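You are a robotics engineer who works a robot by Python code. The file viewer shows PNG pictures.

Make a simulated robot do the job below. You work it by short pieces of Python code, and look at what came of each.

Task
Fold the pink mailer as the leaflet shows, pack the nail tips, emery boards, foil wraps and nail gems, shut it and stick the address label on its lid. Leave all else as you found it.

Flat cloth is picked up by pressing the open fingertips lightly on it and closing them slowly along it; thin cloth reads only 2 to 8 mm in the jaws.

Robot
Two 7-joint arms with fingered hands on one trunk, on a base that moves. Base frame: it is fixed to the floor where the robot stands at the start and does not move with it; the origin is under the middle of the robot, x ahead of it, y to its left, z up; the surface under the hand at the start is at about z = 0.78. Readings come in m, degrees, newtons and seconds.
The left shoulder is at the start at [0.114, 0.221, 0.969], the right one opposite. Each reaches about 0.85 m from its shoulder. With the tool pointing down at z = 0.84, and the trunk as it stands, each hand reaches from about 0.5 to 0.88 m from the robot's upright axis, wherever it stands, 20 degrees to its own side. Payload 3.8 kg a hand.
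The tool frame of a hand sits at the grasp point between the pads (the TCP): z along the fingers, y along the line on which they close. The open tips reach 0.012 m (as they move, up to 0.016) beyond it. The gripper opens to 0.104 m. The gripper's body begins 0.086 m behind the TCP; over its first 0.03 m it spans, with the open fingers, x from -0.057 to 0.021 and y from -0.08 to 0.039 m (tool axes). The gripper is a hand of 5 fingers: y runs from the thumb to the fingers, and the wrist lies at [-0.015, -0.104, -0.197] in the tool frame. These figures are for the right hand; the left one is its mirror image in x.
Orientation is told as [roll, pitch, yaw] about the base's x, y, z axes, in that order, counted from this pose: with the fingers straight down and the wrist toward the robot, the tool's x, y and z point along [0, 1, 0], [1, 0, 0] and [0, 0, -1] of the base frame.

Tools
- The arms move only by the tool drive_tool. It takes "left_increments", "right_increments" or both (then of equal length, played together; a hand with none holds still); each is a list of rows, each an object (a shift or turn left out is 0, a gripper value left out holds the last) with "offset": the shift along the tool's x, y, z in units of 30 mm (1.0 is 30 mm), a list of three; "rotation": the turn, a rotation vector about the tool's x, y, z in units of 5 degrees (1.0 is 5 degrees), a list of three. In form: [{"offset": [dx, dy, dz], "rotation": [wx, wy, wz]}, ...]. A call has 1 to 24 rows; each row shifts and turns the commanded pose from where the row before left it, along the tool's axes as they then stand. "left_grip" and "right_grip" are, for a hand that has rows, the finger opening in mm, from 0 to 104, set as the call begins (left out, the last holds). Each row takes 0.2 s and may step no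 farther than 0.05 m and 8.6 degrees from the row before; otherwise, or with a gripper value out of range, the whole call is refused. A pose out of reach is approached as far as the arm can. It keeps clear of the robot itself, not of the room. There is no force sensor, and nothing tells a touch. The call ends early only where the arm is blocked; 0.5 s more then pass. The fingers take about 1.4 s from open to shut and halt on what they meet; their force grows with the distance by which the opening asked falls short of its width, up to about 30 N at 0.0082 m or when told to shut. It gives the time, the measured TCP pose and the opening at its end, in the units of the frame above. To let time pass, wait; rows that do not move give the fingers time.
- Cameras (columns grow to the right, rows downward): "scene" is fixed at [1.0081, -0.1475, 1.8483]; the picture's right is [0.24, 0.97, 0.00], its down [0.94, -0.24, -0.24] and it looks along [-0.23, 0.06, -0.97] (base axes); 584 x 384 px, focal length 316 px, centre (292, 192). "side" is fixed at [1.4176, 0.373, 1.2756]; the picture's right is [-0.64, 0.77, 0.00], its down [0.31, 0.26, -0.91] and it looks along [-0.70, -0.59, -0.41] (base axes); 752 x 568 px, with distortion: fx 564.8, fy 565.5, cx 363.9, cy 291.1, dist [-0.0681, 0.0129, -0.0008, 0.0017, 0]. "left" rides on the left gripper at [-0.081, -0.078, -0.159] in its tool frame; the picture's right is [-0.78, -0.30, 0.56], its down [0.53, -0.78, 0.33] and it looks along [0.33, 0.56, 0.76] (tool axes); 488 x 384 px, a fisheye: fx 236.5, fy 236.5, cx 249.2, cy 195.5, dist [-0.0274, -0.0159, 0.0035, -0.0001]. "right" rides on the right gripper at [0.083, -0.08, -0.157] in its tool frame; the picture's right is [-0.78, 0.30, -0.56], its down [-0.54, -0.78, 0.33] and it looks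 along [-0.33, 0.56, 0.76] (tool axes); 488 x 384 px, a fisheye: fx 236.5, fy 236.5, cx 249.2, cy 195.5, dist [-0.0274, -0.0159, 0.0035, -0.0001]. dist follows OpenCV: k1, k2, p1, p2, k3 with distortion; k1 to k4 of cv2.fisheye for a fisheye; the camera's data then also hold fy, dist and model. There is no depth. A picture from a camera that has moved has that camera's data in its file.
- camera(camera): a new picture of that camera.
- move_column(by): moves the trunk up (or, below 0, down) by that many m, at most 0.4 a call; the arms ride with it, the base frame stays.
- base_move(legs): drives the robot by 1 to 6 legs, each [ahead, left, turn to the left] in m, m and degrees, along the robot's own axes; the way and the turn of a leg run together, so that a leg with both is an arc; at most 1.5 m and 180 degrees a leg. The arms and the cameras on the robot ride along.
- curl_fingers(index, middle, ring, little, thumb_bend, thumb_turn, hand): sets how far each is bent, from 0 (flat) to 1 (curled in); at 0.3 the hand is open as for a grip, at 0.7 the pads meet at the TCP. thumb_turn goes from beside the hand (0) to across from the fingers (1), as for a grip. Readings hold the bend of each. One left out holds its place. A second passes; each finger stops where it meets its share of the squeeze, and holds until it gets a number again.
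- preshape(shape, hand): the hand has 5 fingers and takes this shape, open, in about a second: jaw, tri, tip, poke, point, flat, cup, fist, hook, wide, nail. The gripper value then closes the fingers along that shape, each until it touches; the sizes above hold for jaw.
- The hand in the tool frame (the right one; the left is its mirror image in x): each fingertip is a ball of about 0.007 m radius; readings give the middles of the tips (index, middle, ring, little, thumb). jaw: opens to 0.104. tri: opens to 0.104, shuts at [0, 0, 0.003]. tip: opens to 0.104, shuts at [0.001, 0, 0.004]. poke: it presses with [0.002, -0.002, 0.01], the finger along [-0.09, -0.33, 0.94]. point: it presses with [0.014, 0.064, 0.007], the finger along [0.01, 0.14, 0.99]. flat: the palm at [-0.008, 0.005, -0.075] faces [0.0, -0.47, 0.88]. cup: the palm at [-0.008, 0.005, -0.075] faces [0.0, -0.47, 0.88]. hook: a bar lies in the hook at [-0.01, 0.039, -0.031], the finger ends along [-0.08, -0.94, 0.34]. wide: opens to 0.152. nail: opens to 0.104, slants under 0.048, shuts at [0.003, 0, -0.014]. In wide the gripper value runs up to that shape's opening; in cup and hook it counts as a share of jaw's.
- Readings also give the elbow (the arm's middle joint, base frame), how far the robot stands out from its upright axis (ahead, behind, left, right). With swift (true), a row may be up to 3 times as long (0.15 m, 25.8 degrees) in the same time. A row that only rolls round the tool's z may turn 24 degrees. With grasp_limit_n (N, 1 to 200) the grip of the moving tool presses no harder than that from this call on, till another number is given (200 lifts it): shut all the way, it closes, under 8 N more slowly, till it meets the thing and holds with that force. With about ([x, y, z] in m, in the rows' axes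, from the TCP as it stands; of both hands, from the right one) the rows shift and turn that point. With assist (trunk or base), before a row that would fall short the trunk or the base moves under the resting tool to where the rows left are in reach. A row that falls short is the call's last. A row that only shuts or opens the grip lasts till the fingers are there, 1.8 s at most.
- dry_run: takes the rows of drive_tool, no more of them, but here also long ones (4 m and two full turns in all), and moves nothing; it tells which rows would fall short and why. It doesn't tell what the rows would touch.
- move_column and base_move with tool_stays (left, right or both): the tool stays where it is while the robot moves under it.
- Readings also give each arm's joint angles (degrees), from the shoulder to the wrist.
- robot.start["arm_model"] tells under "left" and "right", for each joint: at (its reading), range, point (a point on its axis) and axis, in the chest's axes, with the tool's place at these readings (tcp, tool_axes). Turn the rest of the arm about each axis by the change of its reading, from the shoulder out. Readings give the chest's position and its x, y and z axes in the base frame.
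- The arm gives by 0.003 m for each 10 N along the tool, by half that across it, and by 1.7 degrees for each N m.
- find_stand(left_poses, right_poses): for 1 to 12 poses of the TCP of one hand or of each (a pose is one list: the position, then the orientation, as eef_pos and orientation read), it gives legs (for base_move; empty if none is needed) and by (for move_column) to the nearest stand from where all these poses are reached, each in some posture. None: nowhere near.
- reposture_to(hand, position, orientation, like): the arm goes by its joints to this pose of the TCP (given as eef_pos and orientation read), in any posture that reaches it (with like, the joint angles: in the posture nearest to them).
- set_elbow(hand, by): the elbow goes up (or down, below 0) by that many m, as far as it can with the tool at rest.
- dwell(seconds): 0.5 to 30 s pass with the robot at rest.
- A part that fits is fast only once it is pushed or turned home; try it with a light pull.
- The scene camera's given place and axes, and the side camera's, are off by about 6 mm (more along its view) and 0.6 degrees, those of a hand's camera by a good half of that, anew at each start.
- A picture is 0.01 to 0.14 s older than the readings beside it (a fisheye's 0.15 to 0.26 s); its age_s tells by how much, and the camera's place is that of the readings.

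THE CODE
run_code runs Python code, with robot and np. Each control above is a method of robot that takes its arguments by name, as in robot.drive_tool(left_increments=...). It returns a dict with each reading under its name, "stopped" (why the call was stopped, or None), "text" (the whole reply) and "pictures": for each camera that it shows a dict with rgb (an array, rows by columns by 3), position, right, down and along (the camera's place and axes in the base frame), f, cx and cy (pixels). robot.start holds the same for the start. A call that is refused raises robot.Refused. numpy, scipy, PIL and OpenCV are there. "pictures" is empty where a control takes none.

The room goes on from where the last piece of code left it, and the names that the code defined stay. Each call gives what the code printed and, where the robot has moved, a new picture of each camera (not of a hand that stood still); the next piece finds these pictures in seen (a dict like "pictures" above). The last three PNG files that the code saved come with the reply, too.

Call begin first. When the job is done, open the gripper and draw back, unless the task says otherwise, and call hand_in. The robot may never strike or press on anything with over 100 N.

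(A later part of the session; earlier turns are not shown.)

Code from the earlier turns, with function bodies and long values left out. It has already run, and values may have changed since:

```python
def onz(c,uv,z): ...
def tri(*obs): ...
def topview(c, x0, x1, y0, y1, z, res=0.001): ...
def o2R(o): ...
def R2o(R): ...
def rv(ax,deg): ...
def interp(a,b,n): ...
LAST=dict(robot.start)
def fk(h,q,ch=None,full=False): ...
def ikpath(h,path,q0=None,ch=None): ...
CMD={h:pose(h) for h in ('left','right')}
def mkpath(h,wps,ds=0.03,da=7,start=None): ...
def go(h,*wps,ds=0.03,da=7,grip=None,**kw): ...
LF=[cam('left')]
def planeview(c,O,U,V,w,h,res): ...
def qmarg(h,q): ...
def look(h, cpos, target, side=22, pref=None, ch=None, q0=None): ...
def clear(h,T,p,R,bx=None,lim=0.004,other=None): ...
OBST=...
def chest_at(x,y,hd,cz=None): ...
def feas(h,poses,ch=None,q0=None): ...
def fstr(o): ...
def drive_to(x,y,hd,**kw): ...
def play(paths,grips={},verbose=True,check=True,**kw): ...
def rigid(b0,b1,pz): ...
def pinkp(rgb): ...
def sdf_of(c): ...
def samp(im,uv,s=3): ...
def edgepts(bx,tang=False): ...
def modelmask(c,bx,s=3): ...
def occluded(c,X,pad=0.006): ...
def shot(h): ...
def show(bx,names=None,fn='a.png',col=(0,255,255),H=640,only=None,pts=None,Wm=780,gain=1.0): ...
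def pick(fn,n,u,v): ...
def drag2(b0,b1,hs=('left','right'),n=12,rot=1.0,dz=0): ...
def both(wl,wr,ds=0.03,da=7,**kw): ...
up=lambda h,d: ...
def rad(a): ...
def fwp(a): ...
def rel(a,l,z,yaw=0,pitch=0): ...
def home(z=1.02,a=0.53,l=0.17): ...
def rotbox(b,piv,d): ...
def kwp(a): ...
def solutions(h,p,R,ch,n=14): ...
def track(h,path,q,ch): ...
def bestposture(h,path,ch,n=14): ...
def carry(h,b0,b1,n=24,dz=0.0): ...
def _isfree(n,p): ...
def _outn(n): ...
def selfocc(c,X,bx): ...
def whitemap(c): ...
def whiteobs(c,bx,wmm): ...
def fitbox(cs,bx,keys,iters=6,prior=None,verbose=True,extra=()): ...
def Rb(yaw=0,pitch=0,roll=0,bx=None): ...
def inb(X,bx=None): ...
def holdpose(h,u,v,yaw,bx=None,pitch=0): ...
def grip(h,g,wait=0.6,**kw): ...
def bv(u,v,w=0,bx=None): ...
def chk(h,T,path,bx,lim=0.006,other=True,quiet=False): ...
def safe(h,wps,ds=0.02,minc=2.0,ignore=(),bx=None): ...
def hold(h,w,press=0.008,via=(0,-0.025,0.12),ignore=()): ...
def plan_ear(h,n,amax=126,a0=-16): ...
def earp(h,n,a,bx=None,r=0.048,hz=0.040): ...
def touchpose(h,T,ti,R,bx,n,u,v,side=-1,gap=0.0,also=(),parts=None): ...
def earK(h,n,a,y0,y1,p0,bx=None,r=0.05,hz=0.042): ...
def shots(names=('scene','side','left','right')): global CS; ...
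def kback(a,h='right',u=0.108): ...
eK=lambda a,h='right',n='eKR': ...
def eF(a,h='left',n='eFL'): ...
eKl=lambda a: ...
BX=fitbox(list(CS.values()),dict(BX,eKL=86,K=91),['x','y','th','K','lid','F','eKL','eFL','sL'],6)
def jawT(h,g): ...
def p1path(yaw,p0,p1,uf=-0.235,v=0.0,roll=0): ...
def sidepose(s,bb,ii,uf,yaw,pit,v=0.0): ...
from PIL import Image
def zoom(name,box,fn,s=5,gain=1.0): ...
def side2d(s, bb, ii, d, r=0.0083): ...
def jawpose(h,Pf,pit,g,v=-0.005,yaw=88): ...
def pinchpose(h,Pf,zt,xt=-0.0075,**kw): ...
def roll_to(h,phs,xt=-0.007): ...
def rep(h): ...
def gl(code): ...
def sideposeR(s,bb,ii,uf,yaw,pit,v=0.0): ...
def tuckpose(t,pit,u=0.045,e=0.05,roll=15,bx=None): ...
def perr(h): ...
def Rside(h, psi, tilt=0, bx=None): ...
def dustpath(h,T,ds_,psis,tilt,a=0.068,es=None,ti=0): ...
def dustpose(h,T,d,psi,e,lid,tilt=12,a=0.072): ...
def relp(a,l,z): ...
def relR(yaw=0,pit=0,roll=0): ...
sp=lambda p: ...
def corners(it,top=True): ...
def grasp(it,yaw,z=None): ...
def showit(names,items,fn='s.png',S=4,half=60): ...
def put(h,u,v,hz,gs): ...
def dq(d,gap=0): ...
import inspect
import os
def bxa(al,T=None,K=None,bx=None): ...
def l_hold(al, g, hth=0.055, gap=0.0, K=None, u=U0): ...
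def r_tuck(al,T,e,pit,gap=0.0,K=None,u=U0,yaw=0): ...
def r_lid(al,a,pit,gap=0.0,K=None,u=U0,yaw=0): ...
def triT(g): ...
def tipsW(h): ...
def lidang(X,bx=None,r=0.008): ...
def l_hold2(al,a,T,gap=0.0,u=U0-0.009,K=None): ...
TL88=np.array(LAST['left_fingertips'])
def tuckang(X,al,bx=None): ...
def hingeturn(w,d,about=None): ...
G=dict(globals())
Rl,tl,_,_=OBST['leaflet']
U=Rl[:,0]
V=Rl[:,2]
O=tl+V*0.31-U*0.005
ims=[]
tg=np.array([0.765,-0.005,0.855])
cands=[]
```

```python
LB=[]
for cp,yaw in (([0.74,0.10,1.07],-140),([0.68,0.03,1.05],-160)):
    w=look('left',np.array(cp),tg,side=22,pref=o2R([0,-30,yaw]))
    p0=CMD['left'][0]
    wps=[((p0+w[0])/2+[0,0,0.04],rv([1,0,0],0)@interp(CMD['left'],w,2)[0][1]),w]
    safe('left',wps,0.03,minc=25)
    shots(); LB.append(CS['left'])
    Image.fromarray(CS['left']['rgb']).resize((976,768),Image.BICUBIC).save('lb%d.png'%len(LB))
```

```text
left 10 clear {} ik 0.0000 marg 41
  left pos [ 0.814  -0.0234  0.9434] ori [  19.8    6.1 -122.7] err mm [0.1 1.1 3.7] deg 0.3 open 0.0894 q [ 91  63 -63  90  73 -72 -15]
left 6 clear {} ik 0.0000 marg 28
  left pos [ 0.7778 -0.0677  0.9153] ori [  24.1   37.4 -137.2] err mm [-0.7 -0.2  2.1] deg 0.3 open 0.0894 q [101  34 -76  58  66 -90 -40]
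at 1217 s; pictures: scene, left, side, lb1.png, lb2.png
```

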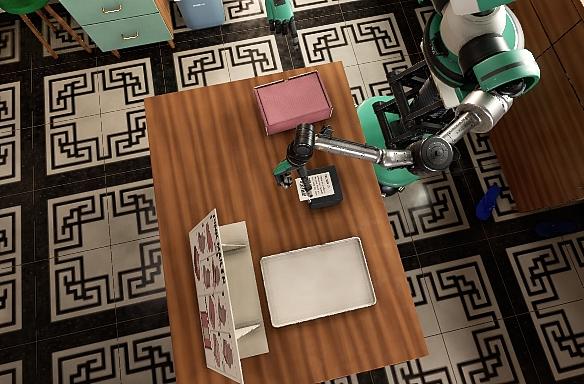

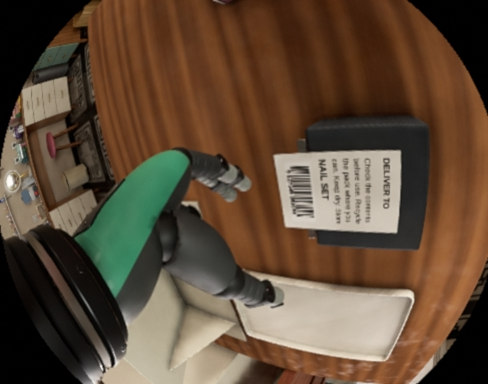

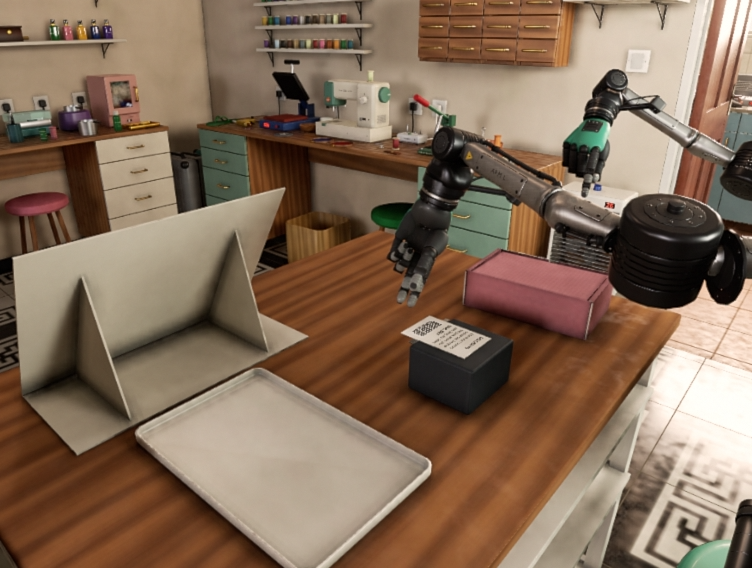

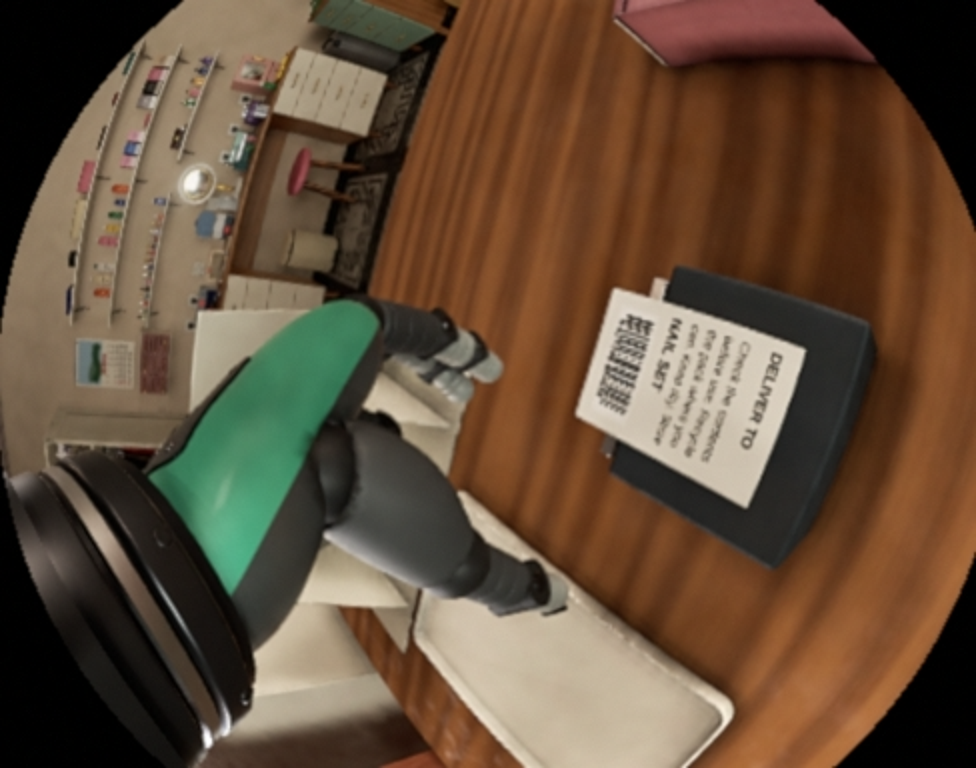

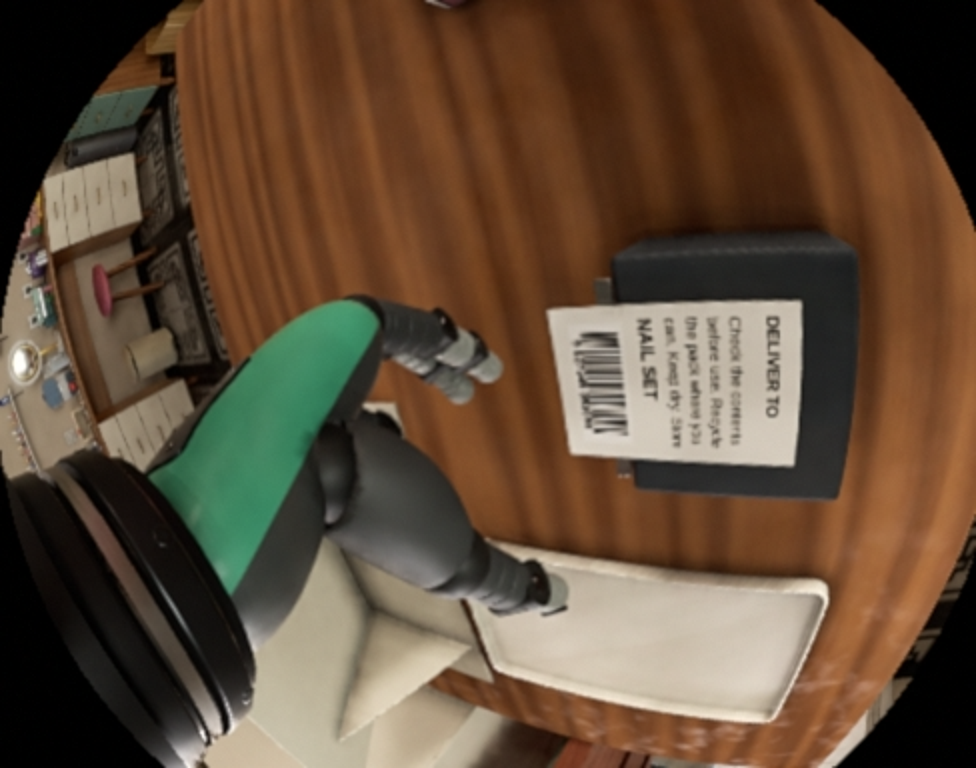

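```python
def h2(p): return (p[0]/2-0.25,p[1]/2-0.25)
v1=dict(A=(615,288),B=(577,414),C=(748,506),D=(805,348),d1=(677,266),d2=(610,468),d3=(773,567),d4=(870,320),b1=(656,279),b2=(602,453))
v2=dict(A=(547,309),B=(572,455),C=(795,466),D=(802,300),d1=(613,257),d2=(634,489),d3=(838,498),d4=(857,250),b1=(595,279),b2=(619,476))
vs=dict(A=(431,316),B=(401,333),C=(464,358),D=(492,337))
LP={}
for k in v1:
    obs=[(LB[0],h2(v1[k])),(LB[1],h2(v2[k]))]
    X,r=tri(*obs); s=''
    if k in vs:
        X2,r2=tri(*obs,(CS['side'],vs[k])); s='with side %s %s'%(np.round(X2,4),np.round(r2,4))
    LP[k]=X; print(k,np.round(X,4),np.round(r,4),s)
print(np.linalg.norm(LP['A']-LP['B']),np.linalg.norm(LP['C']-LP['D']),np.linalg.norm(LP['A']-LP['D']),np.linalg.norm(LP['B']-LP['C']))
zoom('side',(390,300,530,425),'z1.png',7,1.5)
```

```text
A [ 0.7279 -0.0612  0.8557] [[-0.5  0.2]
 [ 0.4 -0.5]] with side [ 0.7277 -0.0606  0.8563] [[-0.4  0.1]
 [ 0.7 -0.5]
 [-0.1 -0.1]]
B [ 0.8012 -0.0596  0.86  ] [[-0.8  0.2]
 [ 0.6 -0.7]] with side [ 0.8036 -0.063   0.8554] [[-1.   1.1]
 [-0.5 -1.1]
 [ 0.6  0.3]]
C [0.8037 0.0504 0.8589] [[-0.8  0.3]
 [ 0.5 -0.6]] with side [0.8051 0.0496 0.8565] [[-1.3  0.9]
 [-0.6 -0.7]
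 [ 1.1  0.2]]
D [0.7297 0.0512 0.858 ] [[-0.2  0.1]
 [ 0.1 -0.2]] with side [0.7297 0.0512 0.8588] [[-0.4 -0.1]
 [ 0.2 -0. ]
 [ 0.2  0.1]]
d1 [ 0.7083 -0.0272  0.8533] [[-0.3  0.2]
 [ 0.2 -0.3]] 
d2 [ 0.8208 -0.0295  0.8572] [[-1.1  0.3]
 [ 0.8 -0.9]] 
d3 [0.8233 0.0751 0.8569] [[-0. -0.]
 [-0.  0.]] 
d4 [0.7097 0.0775 0.8578] [[-0.8  0.6]
 [ 0.6 -0.9]] 
b1 [ 0.7173 -0.0372  0.8537] [[ 0.  -0. ]
 [-0.1  0.1]] 
b2 [ 0.8158 -0.0382  0.8549] [[-0.4  0.1]
 [ 0.3 -0.3]] 
0.07348471213517978 0.07396311591006881 0.11247803103042202 0.1100856228102521
at 1217 s; pictures: z1.png
```

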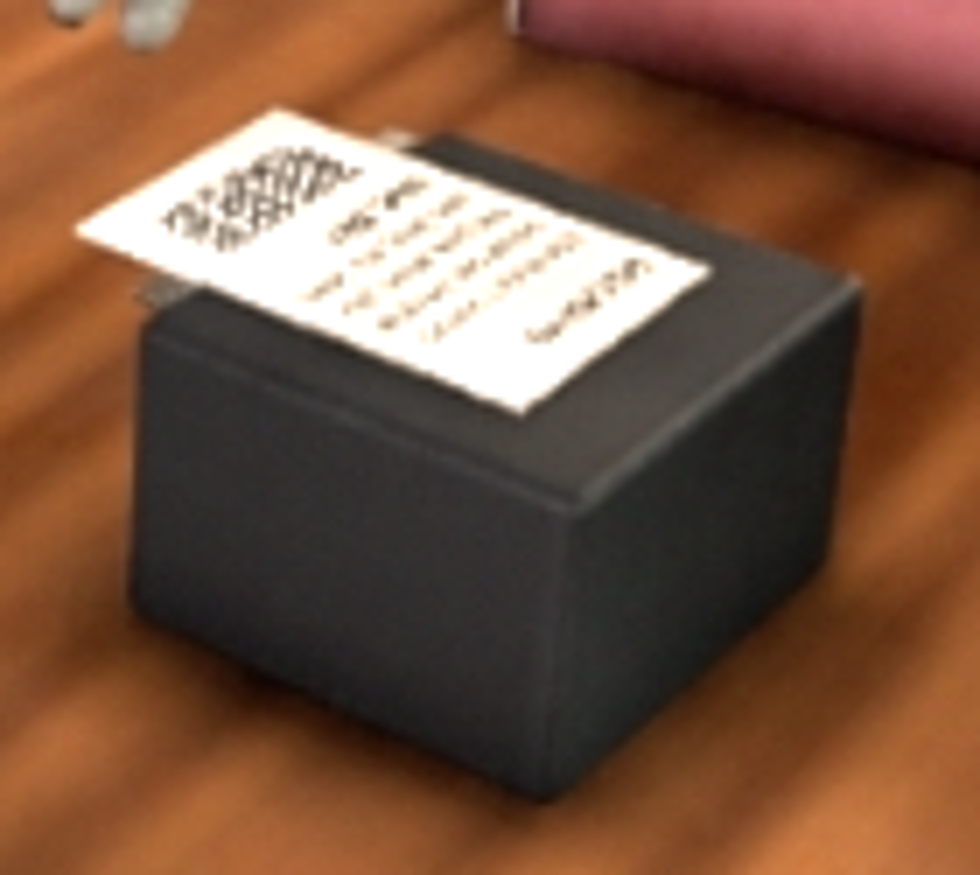

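```python
Rd=rv([0,0,1],-1.2)
LC0=np.array([0.7665,-0.0057,0.8565])
OBST['disp']=(Rd,np.array([0.7075,-0.0272,0.78]),[0,0,0],[0.116,0.106,0.0762])
OBST['bar']=(Rd,np.array([0.7165,-0.0370,0.850]),[0,0,0],[0.100,0.011,0.006])
def triR(g):
    T=TL88.copy(); T[:,0]*=-1
    T[0]=[0.009,0.007+g/2000,0.004]; T[1]=[-0.008,0.007+g/2000,0.004]; T[4]=[0,-0.008-g/2000,0.003]; return T
PM=np.array([0,-0.0005,0.0035])
def pinchpose(yaw,pit,dx=0.0,dy=-0.0415,dz=0.0):
    R=o2R([0,pit,yaw]); X=LC0+Rd@np.array([dx,dy,dz]); return X-R@PM,R
for yaw in (45,60,75,88):
    for pit in (-55,-62,-70):
        w=pinchpose(yaw,pit)
        print(yaw,pit,clear('right',triR(24),*w,bx=BX,lim=0.03))
for x,y,hd in ((-0.085,0.0,0),(-0.085,-0.1,0),(-0.085,-0.15,10),(-0.085,0.1,0)):
  for cz in (1.09,1.0,0.95):
    ch=chest_at(x,y,hd,cz)
    print(x,y,hd,cz,np.round(ch[0],3) if isinstance(ch,tuple) else '',[fstr(feas('right',[pinchpose(yaw,-62)],ch))[:60] for yaw in (45,60,80)])
```

```text
45 -55 {'K': ('cam', 29.7), 'disp': ('index3', 9.5), 'bar': ('index3', 9.2)}
45 -62 {'K': ('cam', 21.0), 'lid': ('cam', 24.4), 'eKR': ('cam', 21.5), 'sR': ('cam', 20.8), 'bR': ('cam', 24.7), 'iR': ('cam', 27.1), 'dR': ('cam', 26.2), 'disp': ('index3', 11.2), 'bar': ('index3', 10.5)}
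45 -70 {'K': ('cam', 22.4), 'eKR': ('cam', 22.4), 'sR': ('cam', 21.3), 'bR': ('cam', 29.7), 'iR': ('cam', 28.0), 'table': ('wrist', 11.8), 'disp': ('index3', 12.9), 'bar': ('thumb3', 11.5)}
60 -55 {'disp': ('index3', 9.5), 'bar': ('index3', 9.2)}
60 -62 {'disp': ('index3', 11.3), 'bar': ('index3', 10.5)}
60 -70 {'table': ('wrist', 11.8), 'disp': ('index3', 13.2), 'bar': ('index3', 11.7)}
75 -55 {'disp': ('index3', 9.9), 'bar': ('index3', 9.2)}
75 -62 {'disp': ('index3', 11.8), 'bar': ('index3', 10.5)}
75 -70 {'table': ('wrist', 11.8), 'disp': ('index3', 13.8), 'bar': ('index3', 11.7)}
88 -55 {'disp': ('index3', 10.5), 'bar': ('index3', 9.2)}
88 -62 {'disp': ('index3', 12.5), 'bar': ('index3', 10.5)}
88 -70 {'table': ('wrist', 11.8), 'leafbase': ('wrist', 13.8), 'disp': ('index3', 14.7), 'bar': ('index3', 11.7)}
-0.085 0.0 0 1.09 [-0.048  0.     1.09 ] ['err 0.061 marg 3 q [  81   -3    5    5  115  -50 -122] [  8', 'err 0.104 marg 3 q [  82    0   -2    5  113  -64 -113] [  8', 'err 0.166 marg 3 q [  84    2  -12    5  114  -81 -106] [  8']
-0.085 0.0 0 1.0 [-0.013  0.     1.   ] ['err 0.000 marg 27 q [ 78   4 -11  38 109 -41 -92] [ 78   4 -', 'err 0.042 marg 23 q [ 86   3  -7  25 109 -60 -95] [ 86   3  ', 'err 0.110 marg 3 q [ 97   3 -11   5 112 -82 -99] [ 97   3 -1']
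-0.085 0.0 0 0.95 [0.006 0.    0.95 ] ['err 0.000 marg 33 q [ 80  10 -19  54 104 -35 -74] [ 80  10 -', 'err 0.006 marg 4 q [104   3  -5   6 108 -63 -99] [104   3  -', 'err 0.088 marg 23 q [ 95   6 -10  25 110 -79 -86] [ 95   6 -']
-0.085 -0.1 0 1.09 [-0.048 -0.1    1.09 ] ['err 0.080 marg 4 q [  81  -13    9    6  114  -42 -128] [  8', 'err 0.116 marg 3 q [  82  -10    0    5  112  -56 -117] [  8', 'err 0.170 marg 3 q [  83   -7  -11    5  113  -73 -108] [  8']
-0.085 -0.1 0 1.0 [-0.013 -0.1    1.   ] ['err 0.000 marg 17 q [  83   -6  -13   30  112  -34 -100] [  ', 'err 0.049 marg 17 q [ 86  -6  -9  25 108 -51 -97] [ 86  -6  ', 'err 0.113 marg 3 q [  97   -6  -10    5  112  -73 -101] [  9']
-0.085 -0.1 0 0.95 [ 0.006 -0.1    0.95 ] ['err 0.000 marg 25 q [ 83   2 -27  50 106 -25 -76] [ 83   2 -', 'err 0.015 marg 3 q [ 105   -7   -6    5  110  -55 -103] [ 10', 'err 0.090 marg 20 q [ 95  -3 -12  25 109 -70 -88] [ 95  -3 -']
-0.085 -0.15 10 1.09 [-0.049 -0.144  1.09 ] ['err 0.042 marg 16 q [  70   -7    8   25  109  -37 -118] [  ', 'err 0.082 marg 3 q [  82   -2    2    5  114  -55 -119] [  8', 'err 0.142 marg 23 q [  72    3   -9   25  113  -68 -100] [  ']
-0.085 -0.15 10 1.0 [-0.014 -0.138  1.   ] ['err 0.000 marg 28 q [ 72   5 -18  51 106 -24 -85] [ 72   5 -', 'err 0.003 marg 9 q [  93    1   -3   11  110  -52 -106] [  9', 'err 0.083 marg 23 q [ 86   4  -9  25 110 -69 -93] [ 86   4  ']
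-0.085 -0.15 10 0.95 [ 0.005 -0.134  0.95 ] ['err 0.000 marg 53 q [101  30 -81  64  70  12   9] [101  30 -', 'err 0.000 marg 29 q [ 85   6 -13  43 106 -45 -82] [ 85   6 -', 'err 0.052 marg 3 q [105   3  -9   5 111 -73 -97] [105   3  -']
-0.085 0.1 0 1.09 [-0.048  0.1    1.09 ] ['err 0.065 marg 3 q [  81    6    2    5  115  -58 -117] [  8', 'err 0.114 marg 26 q [  70   10   -6   28  114  -65 -100] [  ', 'err 0.177 marg 3 q [  84   10  -12    5  114  -88 -103] [  8']
-0.085 0.1 0 1.0 [-0.013  0.1    1.   ] ['err 0.000 marg 29 q [ 82  10  -4  31 108 -52 -94] [ 82  10  ', 'err 0.050 marg 3 q [  96   10   -6    5  111  -72 -102] [  9', 'err 0.123 marg 3 q [ 98  12 -10   5 112 -90 -97] [ 98  12 -1']
-0.085 0.1 0 0.95 [0.006 0.1   0.95 ] ['err 0.000 marg 38 q [ 80  15  -9  50 105 -47 -77] [ 80  15  ', 'err 0.024 marg 23 q [ 94  13  -6  25 108 -69 -88] [ 94  13  ', 'err 0.097 marg 5 q [104  13 -11   7 112 -89 -92] [104  13 -1']
at 1217 s; pictures: none, as the robot has not moved
```

```python
c=CS['scene']
for n,uv in dict(cab1=(88,62),cab2=(172,45),leg=(173,47),legL=(66,55),stool=(38,45),stool2=(8,55),binL=(186,28),binR=(224,24)).items(): print(n,np.round(onz(c,uv,0.0),2))
m=topview(c,-0.9,1.5,-1.6,1.0,0.0,0.003); Image.fromarray(np.array(m).astype(np.uint8)).save('fl.png'); print(np.array(m).shape)
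def triL(g):
    T=triR(g); T[:,0]*=-1; return T
for yaw in (70,78,85):
    for pit in (-58,-64):
        print(yaw,pit,clear('left',triL(24),*pinchpose(yaw,pit),bx=BX,lim=0.06))
for x,y,hd in ((0.75,-0.92,90),(0.6,-0.92,90),(0.55,-0.92,75),(0.45,-0.92,65)):
  for cz in (1.15,1.05):
    ch=chest_at(x,y,hd,cz)
    print(x,y,hd,cz,[fstr(feas('left',[pinchpose(yaw,-62)],ch))[:56] for yaw in (72,82)])
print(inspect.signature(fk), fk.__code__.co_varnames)
```

```text
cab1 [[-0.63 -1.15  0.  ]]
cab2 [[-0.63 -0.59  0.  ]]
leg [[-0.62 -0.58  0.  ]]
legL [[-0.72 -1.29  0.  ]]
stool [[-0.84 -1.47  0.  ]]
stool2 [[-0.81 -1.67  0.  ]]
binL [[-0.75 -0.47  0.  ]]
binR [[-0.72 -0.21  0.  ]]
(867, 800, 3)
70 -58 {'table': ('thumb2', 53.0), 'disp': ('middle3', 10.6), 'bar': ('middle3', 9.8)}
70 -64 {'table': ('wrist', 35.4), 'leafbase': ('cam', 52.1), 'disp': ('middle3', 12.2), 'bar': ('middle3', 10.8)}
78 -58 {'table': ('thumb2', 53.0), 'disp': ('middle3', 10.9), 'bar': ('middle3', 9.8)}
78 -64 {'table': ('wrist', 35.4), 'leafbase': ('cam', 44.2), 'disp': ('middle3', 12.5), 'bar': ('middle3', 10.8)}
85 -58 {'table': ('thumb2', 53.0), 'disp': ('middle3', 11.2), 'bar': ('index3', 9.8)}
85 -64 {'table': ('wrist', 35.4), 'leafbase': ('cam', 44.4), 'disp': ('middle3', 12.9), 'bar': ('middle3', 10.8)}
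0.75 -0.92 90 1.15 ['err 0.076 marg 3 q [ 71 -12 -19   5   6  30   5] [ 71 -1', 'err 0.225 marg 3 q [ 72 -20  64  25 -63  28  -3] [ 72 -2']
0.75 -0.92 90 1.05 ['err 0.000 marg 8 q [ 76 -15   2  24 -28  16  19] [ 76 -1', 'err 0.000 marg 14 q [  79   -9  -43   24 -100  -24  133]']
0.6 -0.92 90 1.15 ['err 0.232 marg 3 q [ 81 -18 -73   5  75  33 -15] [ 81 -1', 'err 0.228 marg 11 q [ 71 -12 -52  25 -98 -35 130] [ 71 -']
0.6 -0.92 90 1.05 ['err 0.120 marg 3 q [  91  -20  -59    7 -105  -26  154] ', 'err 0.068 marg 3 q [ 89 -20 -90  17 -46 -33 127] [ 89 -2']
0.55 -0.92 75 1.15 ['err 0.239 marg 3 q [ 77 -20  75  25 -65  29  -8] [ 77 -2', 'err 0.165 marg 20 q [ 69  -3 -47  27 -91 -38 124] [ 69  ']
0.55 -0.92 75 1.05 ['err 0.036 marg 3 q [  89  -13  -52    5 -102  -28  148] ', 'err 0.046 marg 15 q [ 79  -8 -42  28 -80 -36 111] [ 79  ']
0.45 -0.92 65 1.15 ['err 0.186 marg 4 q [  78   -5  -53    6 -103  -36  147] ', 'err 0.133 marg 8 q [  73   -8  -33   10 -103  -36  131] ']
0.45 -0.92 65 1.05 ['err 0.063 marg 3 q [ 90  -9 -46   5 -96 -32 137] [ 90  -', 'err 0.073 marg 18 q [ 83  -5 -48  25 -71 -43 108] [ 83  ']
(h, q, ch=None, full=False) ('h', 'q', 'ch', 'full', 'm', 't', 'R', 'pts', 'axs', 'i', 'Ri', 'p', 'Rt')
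at 1217 s; pictures: fl.png
```

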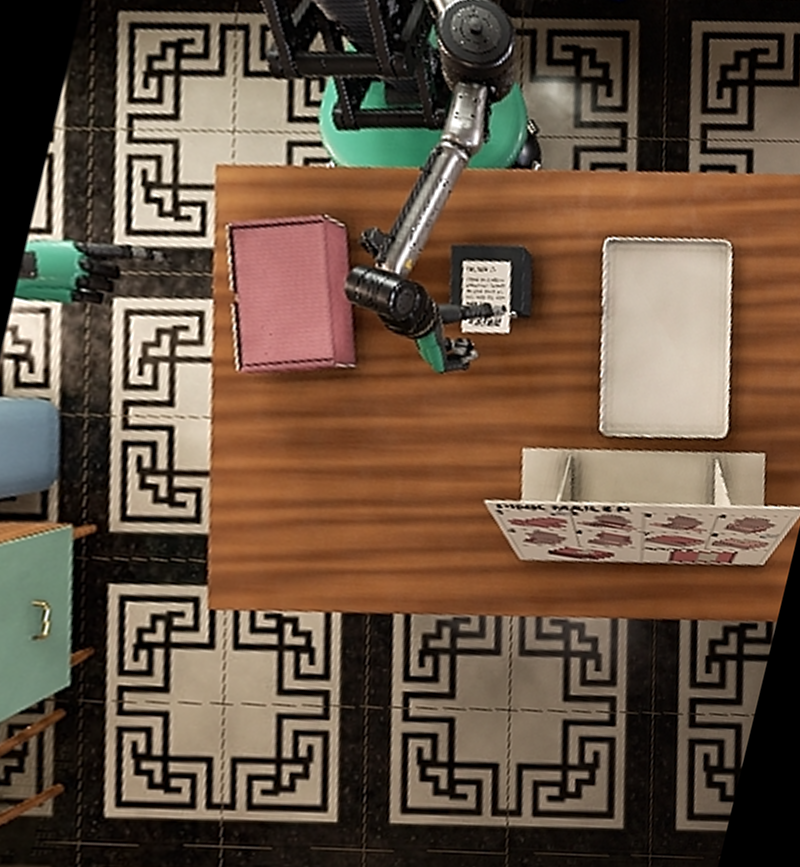

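```python
res=[]
for hd in (30,45,60,75):
  for y in (-0.45,-0.33,-0.2):
    for cz in (1.12,1.04):
      ch=chest_at(-0.11,y,hd,cz)
      out=[]
      for yaw in (72,85):
        mid=(np.array([0.55,-0.25,1.0]),o2R([0,-35,hd]))
        o=feas('right',[mid,pinchpose(yaw,-62)],ch); q,e=o[-1]
        pts=fk('right',q,ch,True)
        out.append('%.3f m%.0f q%s'%(e,qmarg('right',q),np.round(np.degrees(q)).astype(int)))
      print(hd,y,cz,out)
print([np.shape(a) for a in pts])
```

```text
30 -0.45 1.12 ['0.196 m3 q[  88    3 -103    5   38   46   57]', '0.222 m23 q[  92   14 -109   25   41   49   57]']
30 -0.45 1.04 ['0.155 m24 q[ 105   11 -119   26   62   40   51]', '0.172 m23 q[ 105   13 -121   25   53   52   61]']
30 -0.33 1.12 ['0.132 m23 q[ 85  23 -98  25  37  47  52]', '0.168 m23 q[  87   24 -106   25   37   58   59]']
30 -0.33 1.04 ['0.070 m3 q[  95   13 -109    5   42   55   65]', '0.121 m3 q[  90   11   -7    5  116  -69 -106]']
30 -0.2 1.12 ['0.096 m23 q[ 73  32 -63  25  -1  55  64]', '0.140 m23 q[ 77  34 -75  25   4  65  68]']
30 -0.2 1.04 ['0.039 m23 q[ 93  35 -97  25  31  57  63]', '0.089 m3 q[  89   23  -10    5  119  -80 -103]']
45 -0.45 1.12 ['0.135 m23 q[ 85  30 -98  25  44  43  48]', '0.159 m6 q[  84   23 -108    8   42   58   61]']
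45 -0.45 1.04 ['0.070 m3 q[  95   21 -108    5   46   50   62]', '0.124 m3 q[  90   19   -1    5  115  -64 -108]']
45 -0.33 1.12 ['0.091 m3 q[ 74  25   2   5 -55  61  62]', '0.126 m23 q[ 70  39 -53  25 -10  60  70]']
45 -0.33 1.04 ['0.023 m23 q[ 84  42 -69  25  10  50  65]', '0.087 m3 q[-63 144   7  40  97  66  53]']
45 -0.2 1.12 ['0.052 m5 q[ 73  41 -81   7  25  69  63]', '0.108 m23 q[ 68  50 -60  25   0  70  70]']
45 -0.2 1.04 ['0.193 m3 q[ 156   92 -144   90  161  -16  -77]', '0.226 m3 q[ 158   95 -144   87  161  -29  -81]']
60 -0.45 1.12 ['0.085 m26 q[ 79  49 -97  28  52  46  45]', '0.124 m23 q[ 77  50 -87  25  30  56  59]']
60 -0.45 1.04 ['0.244 m3 q[ 167  112 -144   99  161   -5  -90]', '0.085 m3 q[  86   40  -17    5  135  -69 -105]']
60 -0.33 1.12 ['0.041 m7 q[ 68  48 -72   9  26  61  59]', '0.096 m3 q[ 71  47 -61   5   3  74  69]']
60 -0.33 1.04 ['0.146 m3 q[ 167  112 -144   84  161  -24  -90]', '0.177 m3 q[ 167  109 -144   79  161  -34  -89]']
60 -0.2 1.12 ['0.033 m26 q[  67   68 -107   28   65   71   51]', '0.080 m23 q[  66   68 -107   25   56   83   57]']
60 -0.2 1.04 ['0.084 m3 q[ 167  112 -144   69  161  -39  -92]', '0.119 m3 q[ 167  109 -144   65  161  -51  -92]']
75 -0.45 1.12 ['0.057 m3 q[ 65  54 -74   5  35  58  59]', '0.127 m23 q[ 50  61 -31  25  -7  60  72]']
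75 -0.45 1.04 ['0.115 m3 q[ 167  110 -144   71  161  -21  -90]', '0.144 m3 q[ 167  108 -144   66  161  -33  -90]']
75 -0.33 1.12 ['0.094 m3 q[ 167  122 -144   60  161  -37 -104]', '0.125 m3 q[ 167  120 -144   55  161  -49 -103]']
75 -0.33 1.04 ['0.077 m3 q[ 167  108 -144   54  161  -39  -91]', '0.086 m3 q[ 167  114 -135   54  161  -54  -96]']
75 -0.2 1.12 ['0.071 m3 q[ 167  116 -144   37  161  -60 -104]', '0.106 m3 q[ 167  118 -144   33  161  -72 -110]']
75 -0.2 1.04 ['0.012 m3 q[ 167  118 -126   39  161  -66 -101]', '0.103 m3 q[ 167  102 -144   24  161  -78  -96]']
[(3,), (3, 3), (7, 3), (7, 3)]
at 1217 s; pictures: none, as the robot has not moved
```

```python
def armclear(h,q,ch):
    p,R,pts,axs=fk(h,q,ch,True); out={}
    segs=[(pts[1],pts[3],0.05,'upper'),(pts[3],pts[3],0.085,'elbow'),(pts[3],pts[5],0.045,'fore'),(pts[5],pts[6],0.05,'wr')]
    for a,b,r,n in segs:
        X=np.linspace(a,b,12)
        for k,(Ro,to,lo,hi) in list(OBST.items())+[('box',(rv([0,0,1],BX['th']),np.array([BX['x'],BX['y'],0.78]),[-0.124,-0.082,0],[0.124,0.082,0.077]))]:
            Q=(X-to)@Ro; d=np.linalg.norm(np.maximum(np.maximum(np.array(lo)-Q,Q-np.array(hi)),0),axis=1).min()-r
            if d<0.05 and (k not in out or d*1000<out[k][1]): out[k]=(n,round(d*1000))
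    return out
def scan(h,stands,yaws,pit=-62,**kw):
  for x,y,hd,cz in stands:
    ch=chest_at(x,y,hd,cz)
    for yaw in yaws:
        w=pinchpose(yaw,pit,**kw)
        s=1 if h=='left' else -1; a=np.radians(hd)
        m0=(np.array([x+0.52*np.cos(a)-s*0.2*np.sin(a),y+0.52*np.sin(a)+s*0.2*np.cos(a),1.08]),o2R([0,-25,hd]))
        o=feas(h,[m0,(w[0]+[0,0,0.08],w[1]),w],ch); q,e=o[-1]
        if e<0.002: print(h,x,y,hd,cz,yaw,'m%.0f'%qmarg(h,q),np.round(np.degrees(q)).astype(int),armclear(h,q,ch))
scan('left',[(x,-0.90,hd,cz) for x,hd in ((0.8,90),(0.7,75),(0.6,60),(0.5,45),(0.7,60),(0.6,45)) for cz in (1.08,1.0)],(72,82))
scan('right',[(x,-0.90,hd,cz) for x,hd in ((0.3,90),(0.4,90),(0.4,110),(0.5,120),(0.4,130)) for cz in (1.08,1.0)],(72,82))
scan('left',[(x,0.57,hd,cz) for x,hd in ((0.7,-90),(0.85,-90),(0.95,-110),(1.05,-125)) for cz in (1.08,1.0)],(178,160,145),dx=0.022)
```

```text
left 0.8 -0.9 90 1.08 72 m10 [ 65 -13   9  34 -57  18  42] {'table': ('wr', 29)}
left 0.8 -0.9 90 1.08 82 m26 [ 73   3 -60  36 -82 -28 132] {'table': ('wr', 29)}
left 0.8 -0.9 90 1.0 72 m36 [ 73  13 -44  64 -48 -12  86] {'table': ('elbow', -38)}
left 0.8 -0.9 90 1.0 82 m39 [ 81  16 -62  65 -45 -33  98] {'table': ('elbow', -8)}
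left 0.7 -0.9 75 1.08 72 m40 [ 62  17 -45  55 -80 -22 121] {'table': ('wr', 29)}
left 0.7 -0.9 75 1.08 82 m40 [ 68  17 -60  53 -61 -40 112] {'table': ('wr', 29)}
left 0.7 -0.9 75 1.0 72 m54 [ 75  31 -56  77 -42 -32  95] {'table': ('elbow', -18)}
left 0.7 -0.9 75 1.0 82 m52 [ 81  29 -66  76 -38 -48  96] {'table': ('elbow', 0)}
left 0.6 -0.9 60 1.08 72 m53 [ 61  30 -51  63 -60 -36 112] {'table': ('wr', 29)}
left 0.6 -0.9 60 1.08 82 m50 [ 67  27 -60  60 -52 -51 108] {'table': ('wr', 29)}
left 0.6 -0.9 60 1.0 72 m61 [ 76  44 -61  83 -37 -45  98] {'table': ('elbow', 4)}
left 0.6 -0.9 60 1.0 82 m56 [ 81  39 -67  80 -34 -59  97] {'table': ('elbow', 11)}
left 0.5 -0.9 45 1.08 72 m61 [ 61  40 -53  65 -52 -46 111] {'table': ('wr', 29)}
left 0.5 -0.9 45 1.08 82 m57 [ 66  35 -59  60 -46 -58 107] {'table': ('wr', 29)}
left 0.5 -0.9 45 1.0 72 m60 [ 76  54 -63  84 -33 -54 101] {'table': ('elbow', 24)}
left 0.5 -0.9 45 1.0 82 m49 [ 80  48 -66  80 -31 -66  98] {'table': ('elbow', 23)}
left 0.7 -0.9 60 1.08 72 m57 [ 51  44 -43  76 -60 -32 115] {'table': ('wr', 29)}
left 0.7 -0.9 60 1.08 82 m63 [ 58  43 -54  75 -50 -48 109] {'table': ('wr', 29)}
left 0.7 -0.9 60 1.0 72 m51 [ 69  60 -57  93 -37 -41 106] {'table': ('elbow', 23)}
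left 0.7 -0.9 60 1.0 82 m51 [ 75  57 -64  93 -33 -56 101] {'table': ('elbow', 25)}
left 0.6 -0.9 45 1.08 72 m55 [ 51  58 -52  80 -49 -48 117] {'table': ('wr', 29)}
left 0.6 -0.9 45 1.08 82 m55 [ 56  54 -56  79 -43 -60 110] {'table': ('wr', 29)}
left 0.6 -0.9 45 1.0 72 m47 [ 72  73 -65  97 -32 -53 111] {'table': ('wr', 29)}
left 0.6 -0.9 45 1.0 82 m49 [ 75  67 -67  95 -28 -66 104] {'table': ('wr', 29)}
right 0.3 -0.9 90 1.08 72 m5 [  78   25  -58   16 -102  -27  167] {'table': ('wr', 29)}
right 0.3 -0.9 90 1.0 72 m56 [ 72  42 -39  58 -53 -22 106] {'table': ('elbow', 8)}
right 0.3 -0.9 90 1.0 82 m52 [ 66  34 -13  54 -42   2  75] {'table': ('elbow', -15), 'leaflet': ('fore', 45), 'leafbase': ('wr', 48)}
right 0.4 -0.9 90 1.08 72 m40 [ 68  26 -49  42 -72 -31 125] {'table': ('wr', 29), 'leaflet': ('fore', 50)}
right 0.4 -0.9 90 1.08 82 m24 [ 66  28 -43  41 -99 -20 148] {'table': ('wr', 29), 'leaflet': ('fore', 21), 'leafbase': ('wr', 48)}
right 0.4 -0.9 90 1.0 72 m64 [ 77  41 -57  68 -41 -39 102] {'table': ('elbow', 13), 'leaflet': ('fore', 16), 'leafbase': ('fore', 50)}
right 0.4 -0.9 90 1.0 82 m63 [ 69  40 -40  68 -48 -20 100] {'table': ('elbow', -3), 'leaflet': ('fore', -2), 'leafbase': ('fore', 31)}
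right 0.4 -0.9 110 1.08 72 m45 [ 52  66 -54  70 -47 -46 127] {'table': ('wr', 29), 'leaflet': ('fore', 24)}
right 0.4 -0.9 110 1.08 82 m29 [ 50  69 -54  68 -61 -37 143] {'table': ('wr', 29), 'leaflet': ('fore', 1), 'leafbase': ('wr', 48)}
right 0.4 -0.9 110 1.0 72 m52 [ 74  81 -70  86 -32 -49 120] {'table': ('wr', 29), 'leaflet': ('fore', 10)}
right 0.4 -0.9 110 1.0 82 m37 [ 77  85 -75  84 -44 -38 135] {'table': ('wr', 29), 'leaflet': ('fore', -9), 'leafbase': ('wr', 48)}
right 0.5 -0.9 120 1.08 72 m47 [ 53  76 -65  83 -35 -63 125] {'table': ('wr', 29), 'leaflet': ('fore', -9)}
right 0.5 -0.9 120 1.08 82 m35 [ 56  81 -72  83 -43 -54 137] {'table': ('wr', 29), 'leaflet': ('fore', -26), 'leafbase': ('wr', 48)}
right 0.5 -0.9 120 1.0 72 m46 [ 77  90 -78  98 -25 -63 119] {'table': ('wr', 29), 'leaflet': ('fore', -18)}
right 0.5 -0.9 120 1.0 82 m43 [ 85  95 -87  97 -35 -51 129] {'table': ('wr', 29), 'leaflet': ('fore', -32), 'leafbase': ('wr', 48)}
right 0.4 -0.9 130 1.08 72 m22 [  80   98 -109   79  -36  -58  150] {'table': ('wr', 29), 'leaflet': ('fore', 41)}
right 0.4 -0.9 130 1.08 82 m11 [ 105  102 -129   75  -55  -49  161] {'table': ('wr', 29), 'leaflet': ('fore', 13), 'leafbase': ('wr', 48)}
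right 0.4 -0.9 130 1.0 72 m32 [ 114  115 -113   91  -38  -45  130] {'table': ('wr', 29), 'leaflet': ('fore', 31)}
right 0.4 -0.9 130 1.0 82 m20 [ 147  127 -122   87  -57  -19  125] {'table': ('elbow', 27), 'leaflet': ('fore', 13), 'leafbase': ('wr', 48)}
left 0.7 0.57 -90 1.08 178 m19 [ 64  14 -13  37 117 -96 -93] {'table': ('wr', 29), 'tray': ('wr', 25)}
left 0.7 0.57 -90 1.0 178 m27 [ 62  19 -11  65 121 -88 -75] {'table': ('elbow', -41), 'tray': ('fore', -2)}
left 0.7 0.57 -90 1.0 160 m3 [  85   12  -20   26  122 -112  -87] {'table': ('elbow', 25), 'tray': ('wr', 25)}
left 0.85 0.57 -90 1.08 178 m25 [ 63   2 -20  40 116 -81 -94] {'table': ('wr', 29), 'tray': ('wr', 25)}
left 0.85 0.57 -90 1.0 178 m31 [ 64   8 -22  67 116 -73 -76] {'table': ('elbow', -53), 'tray': ('fore', -5)}
left 0.85 0.57 -90 1.0 160 m16 [ 86  -2 -22  25 118 -99 -89] {'table': ('elbow', 26), 'tray': ('wr', 25)}
left 0.95 0.57 -110 1.08 178 m53 [ 84  42 -94  68  23  53  53] {'table': ('wr', 29), 'tray': ('wr', 25)}
left 0.95 0.57 -110 1.08 160 m22 [ 67  10 -13  31 115 -93 -96] {'table': ('wr', 29), 'tray': ('wr', 25)}
left 0.95 0.57 -110 1.0 178 m46 [ 50  23 -13  87 116 -59 -71] {'table': ('elbow', -85), 'tray': ('fore', -28)}
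left 0.95 0.57 -110 1.0 160 m31 [ 64  16 -13  63 119 -84 -76] {'table': ('elbow', -62), 'tray': ('elbow', -17)}
left 0.95 0.57 -110 1.0 145 m10 [  84   10  -17   29  119 -105  -87] {'table': ('elbow', 17), 'tray': ('elbow', 16)}
left 1.05 0.57 -125 1.08 178 m59 [ 78  53 -88  76  30  44  46] {'table': ('wr', 29), 'tray': ('wr', 25)}
left 1.05 0.57 -125 1.08 160 m32 [ 56  17  -4  48 115 -83 -90] {'table': ('elbow', 18), 'tray': ('wr', 25)}
left 1.05 0.57 -125 1.0 178 m47 [ 43  31  -7  93 117 -48 -70] {'table': ('elbow', -85), 'tray': ('fore', -36)}
left 1.05 0.57 -125 1.0 160 m39 [ 57  23  -5  72 118 -76 -74] {'table': ('elbow', -79), 'tray': ('elbow', -42)}
left 1.05 0.57 -125 1.0 145 m19 [ 73  20 -10  46 120 -96 -81] {'table': ('elbow', -24), 'tray': ('elbow', -27)}
at 1217 s; pictures: none, as the robot has not moved
```

```python
p,R=CMD['left']
safe('left',[(p+[0,0.02,0.08],R),(np.array([0.70,0.04,1.08]),o2R([0,-5,-115])),(relp(0.54,0.19,1.10),relR(-15,-15))],0.03,minc=20)
safe('right',[(np.array([0.27,0.04,1.07]),o2R([0,-15,-25])),(relp(0.54,-0.22,1.10),relR(25,-20))],0.03,minc=20)
print(LAST['left_elbow'],LAST['right_elbow'],LAST['stands out'])
for wp in [(0.40,0.68,-88),(0.10,0.70,-45),(-0.16,0.42,0),(-0.16,-0.05,0)]:
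    drive_to(*wp); print(LAST['robot x, y, heading'],LAST['stopped'])
    if LAST['stopped']: break
shots(); Image.fromarray(CS['left']['rgb']).resize((976,768),Image.BICUBIC).save('lb1.png')
```

```text
left 14 clear {} ik 0.0000 marg 20
  left pos [0.6406 0.0614 1.1018] ori [   0.1  -14.9 -104.8] err mm [-1.2 -0.9  1.8] deg 0.2 open 0.0894 q [100  62 -52 117  72 -81  38]
right 11 clear {} ik 0.0000 marg 21
  right pos [0.2317 0.0615 1.1001] ori [  0.1 -20.2 -65.1] err mm [-0.1 -0.2  0.1] deg 0.3 open 0.0002 q [ 81  67 -34 117  79 -72  21]
[0.9148, 0.3676, 1.0835] [-0.0335, 0.3975, 1.0519] [0.607, 0.355, 0.544, 0.561]
base [0.3978, 0.6792, -88.1] None
[0.3978, 0.6792, -88.1] None
base [0.1022, 0.6983, -45.1] None
[0.1022, 0.6983, -45.1] None
base [-0.1581, 0.4205, 0.2] None
[-0.1581, 0.4205, 0.2] None
base [-0.1613, -0.0404, -0.0] None
[-0.1613, -0.0404, -0.0] None
at 1237 s; pictures: scene, right, left, side, lb1.png
```

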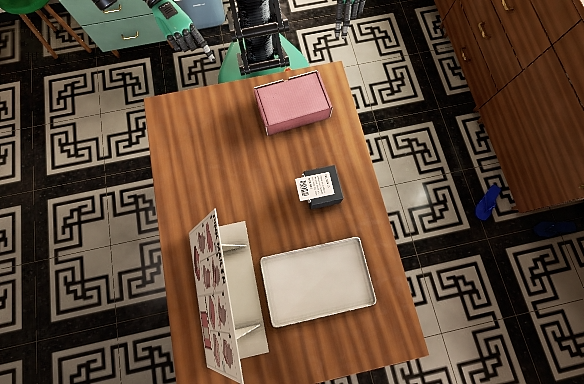

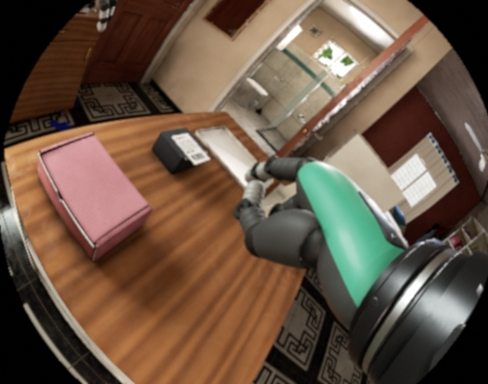

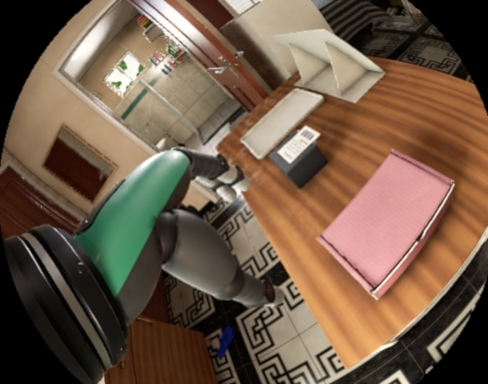

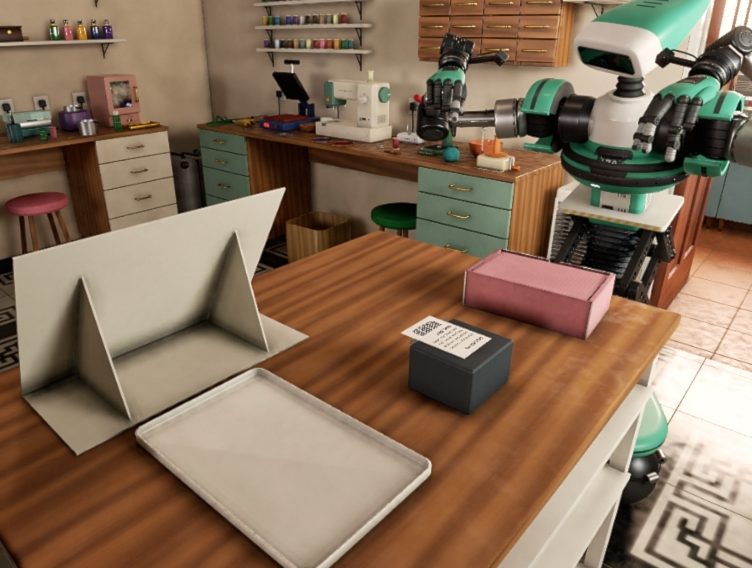

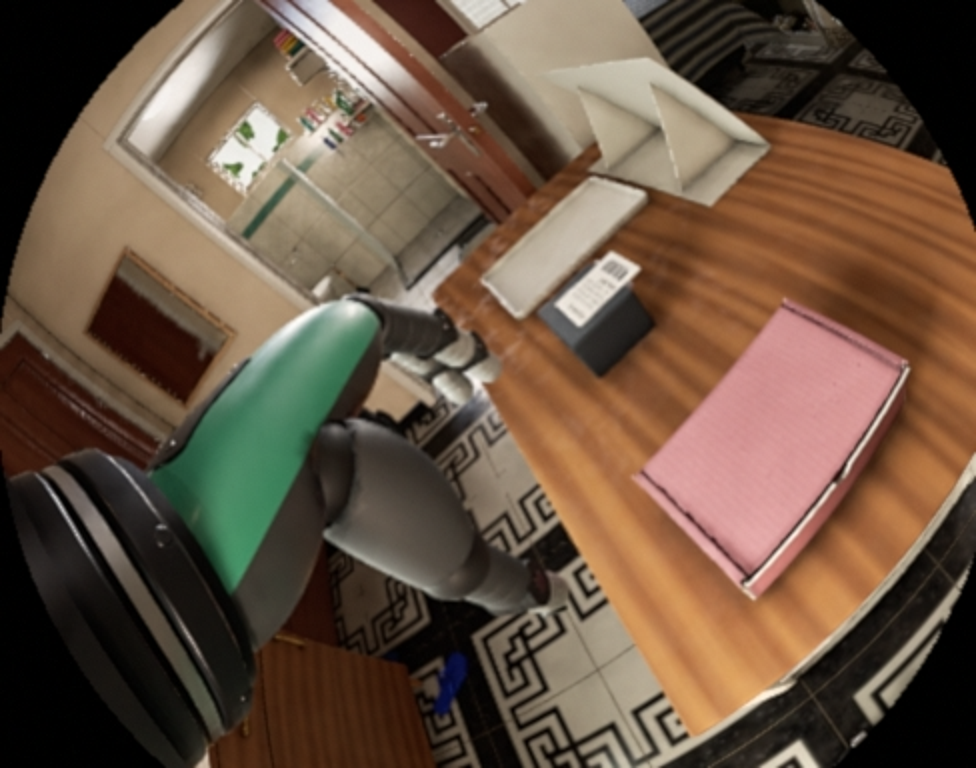

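```python
for wp in [(-0.14,-0.58,0),(-0.04,-0.92,35),(0.25,-1.0,55),(0.55,-0.935,55)]:
    drive_to(*wp)
    if LAST['stopped']: break
print(LAST['left_elbow'],LAST['right_elbow'],LAST['left_eef_pos'],LAST['right_eef_pos'],LAST['chest position'])
shots()
```

```text
base [-0.1404, -0.5746, 0.2] None
base [-0.0399, -0.9146, 34.9] None
base [0.2444, -1.0025, 55.2] None
base [0.5576, -0.9362, 55.1] None
[0.3059, -0.4774, 1.085] [1.0675, -1.0474, 1.0516] [0.7071, -0.3847, 1.1022] [1.0416, -0.6194, 1.1013] [0.5722, -0.9076, 1.0865]
at 1252 s; pictures: scene, right, left, side
```

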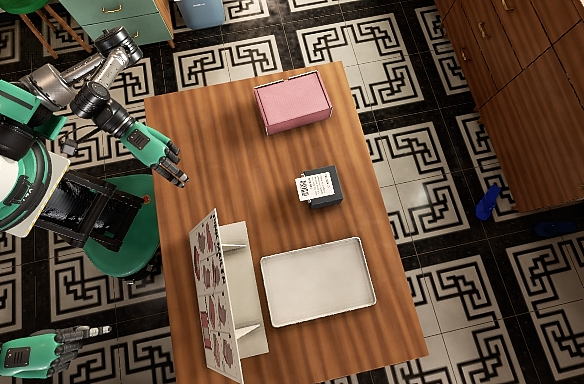

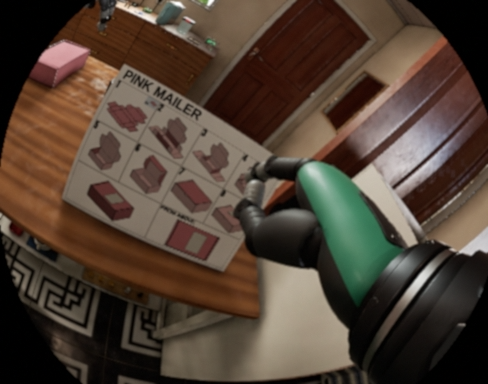

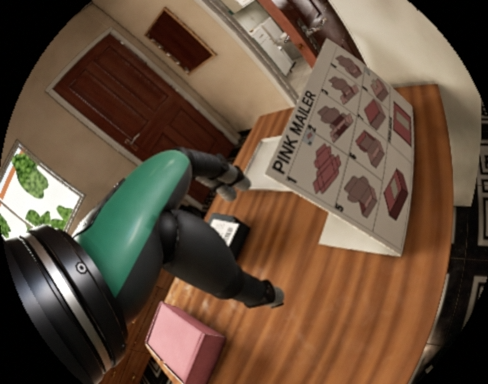

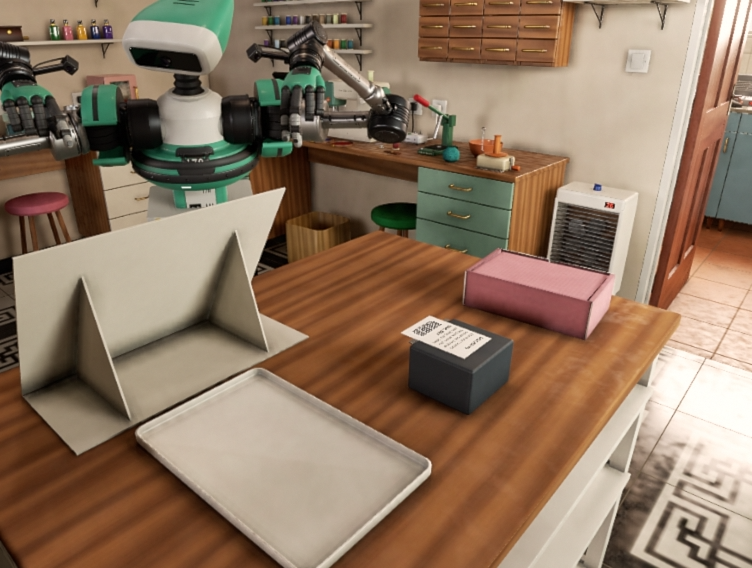

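```python
def armchk(h,path):
    o=ikpath(h,path); best={}
    for q,a,b_ in o:
        for k,v in armclear(h,q,None).items():
            if k not in best or v[1]<best[k][1]: best[k]=v
    print('arm',best,'q end',np.round(np.degrees(o[-1][0])).astype(int)); return best
YAW,PIT=82,-62
wP=pinchpose(YAW,PIT)
hv=np.array([np.cos(np.radians(YAW)),np.sin(np.radians(YAW)),0])
wv=(wP[0]-0.05*hv+[-0.02,0,0.07],o2R([0,-45,YAW]))
wps=[(np.array([0.69,-0.25,1.04]),o2R([0,-30,65])),wv]
pl=mkpath('left',wps,0.03); full=pl+mkpath('left',[(wP[0]-0.04*hv,wP[1]),wP],0.02,start=wv)
chk('left',TL88,pl,BX,0.05); armchk('left',full)
grip('left',34,0.6); T34=np.array(LAST['left_fingertips'])
play({'left':pl}); print(LAST['left_elbow'])
shots(); LB=[CS['left']]; Image.fromarray(CS['left']['rgb']).resize((976,768),Image.BICUBIC).save('lb1.png')
```

```text
left 12 clear {'leaflet': ('cam', 6.5, 10)} ik 0.0000 marg 26
arm {'table': ('wr', 29)} q end [ 72  18 -56  35 -62 -44 118]
left opening 0.0349 [[-0.0084, 0.0234, 0.0043], [0.0087, 0.0235, 0.0035], [0.0252, -0.0061, -0.0547], [0.0364, -0.0084, -0.0615], [-0.0011, -0.0246, 0.0035]]
  left pos [ 0.7407 -0.1006  0.9261] ori [  0.3 -45.   81.9] err mm [ 2.4 -1.1 -2.5] deg 0.2 open 0.0349 q [ 80  40 -69  75  -8 -59  83]
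[0.4051, -0.4684, 0.9954]
at 1257 s; pictures: scene, left, side, lb1.png
```

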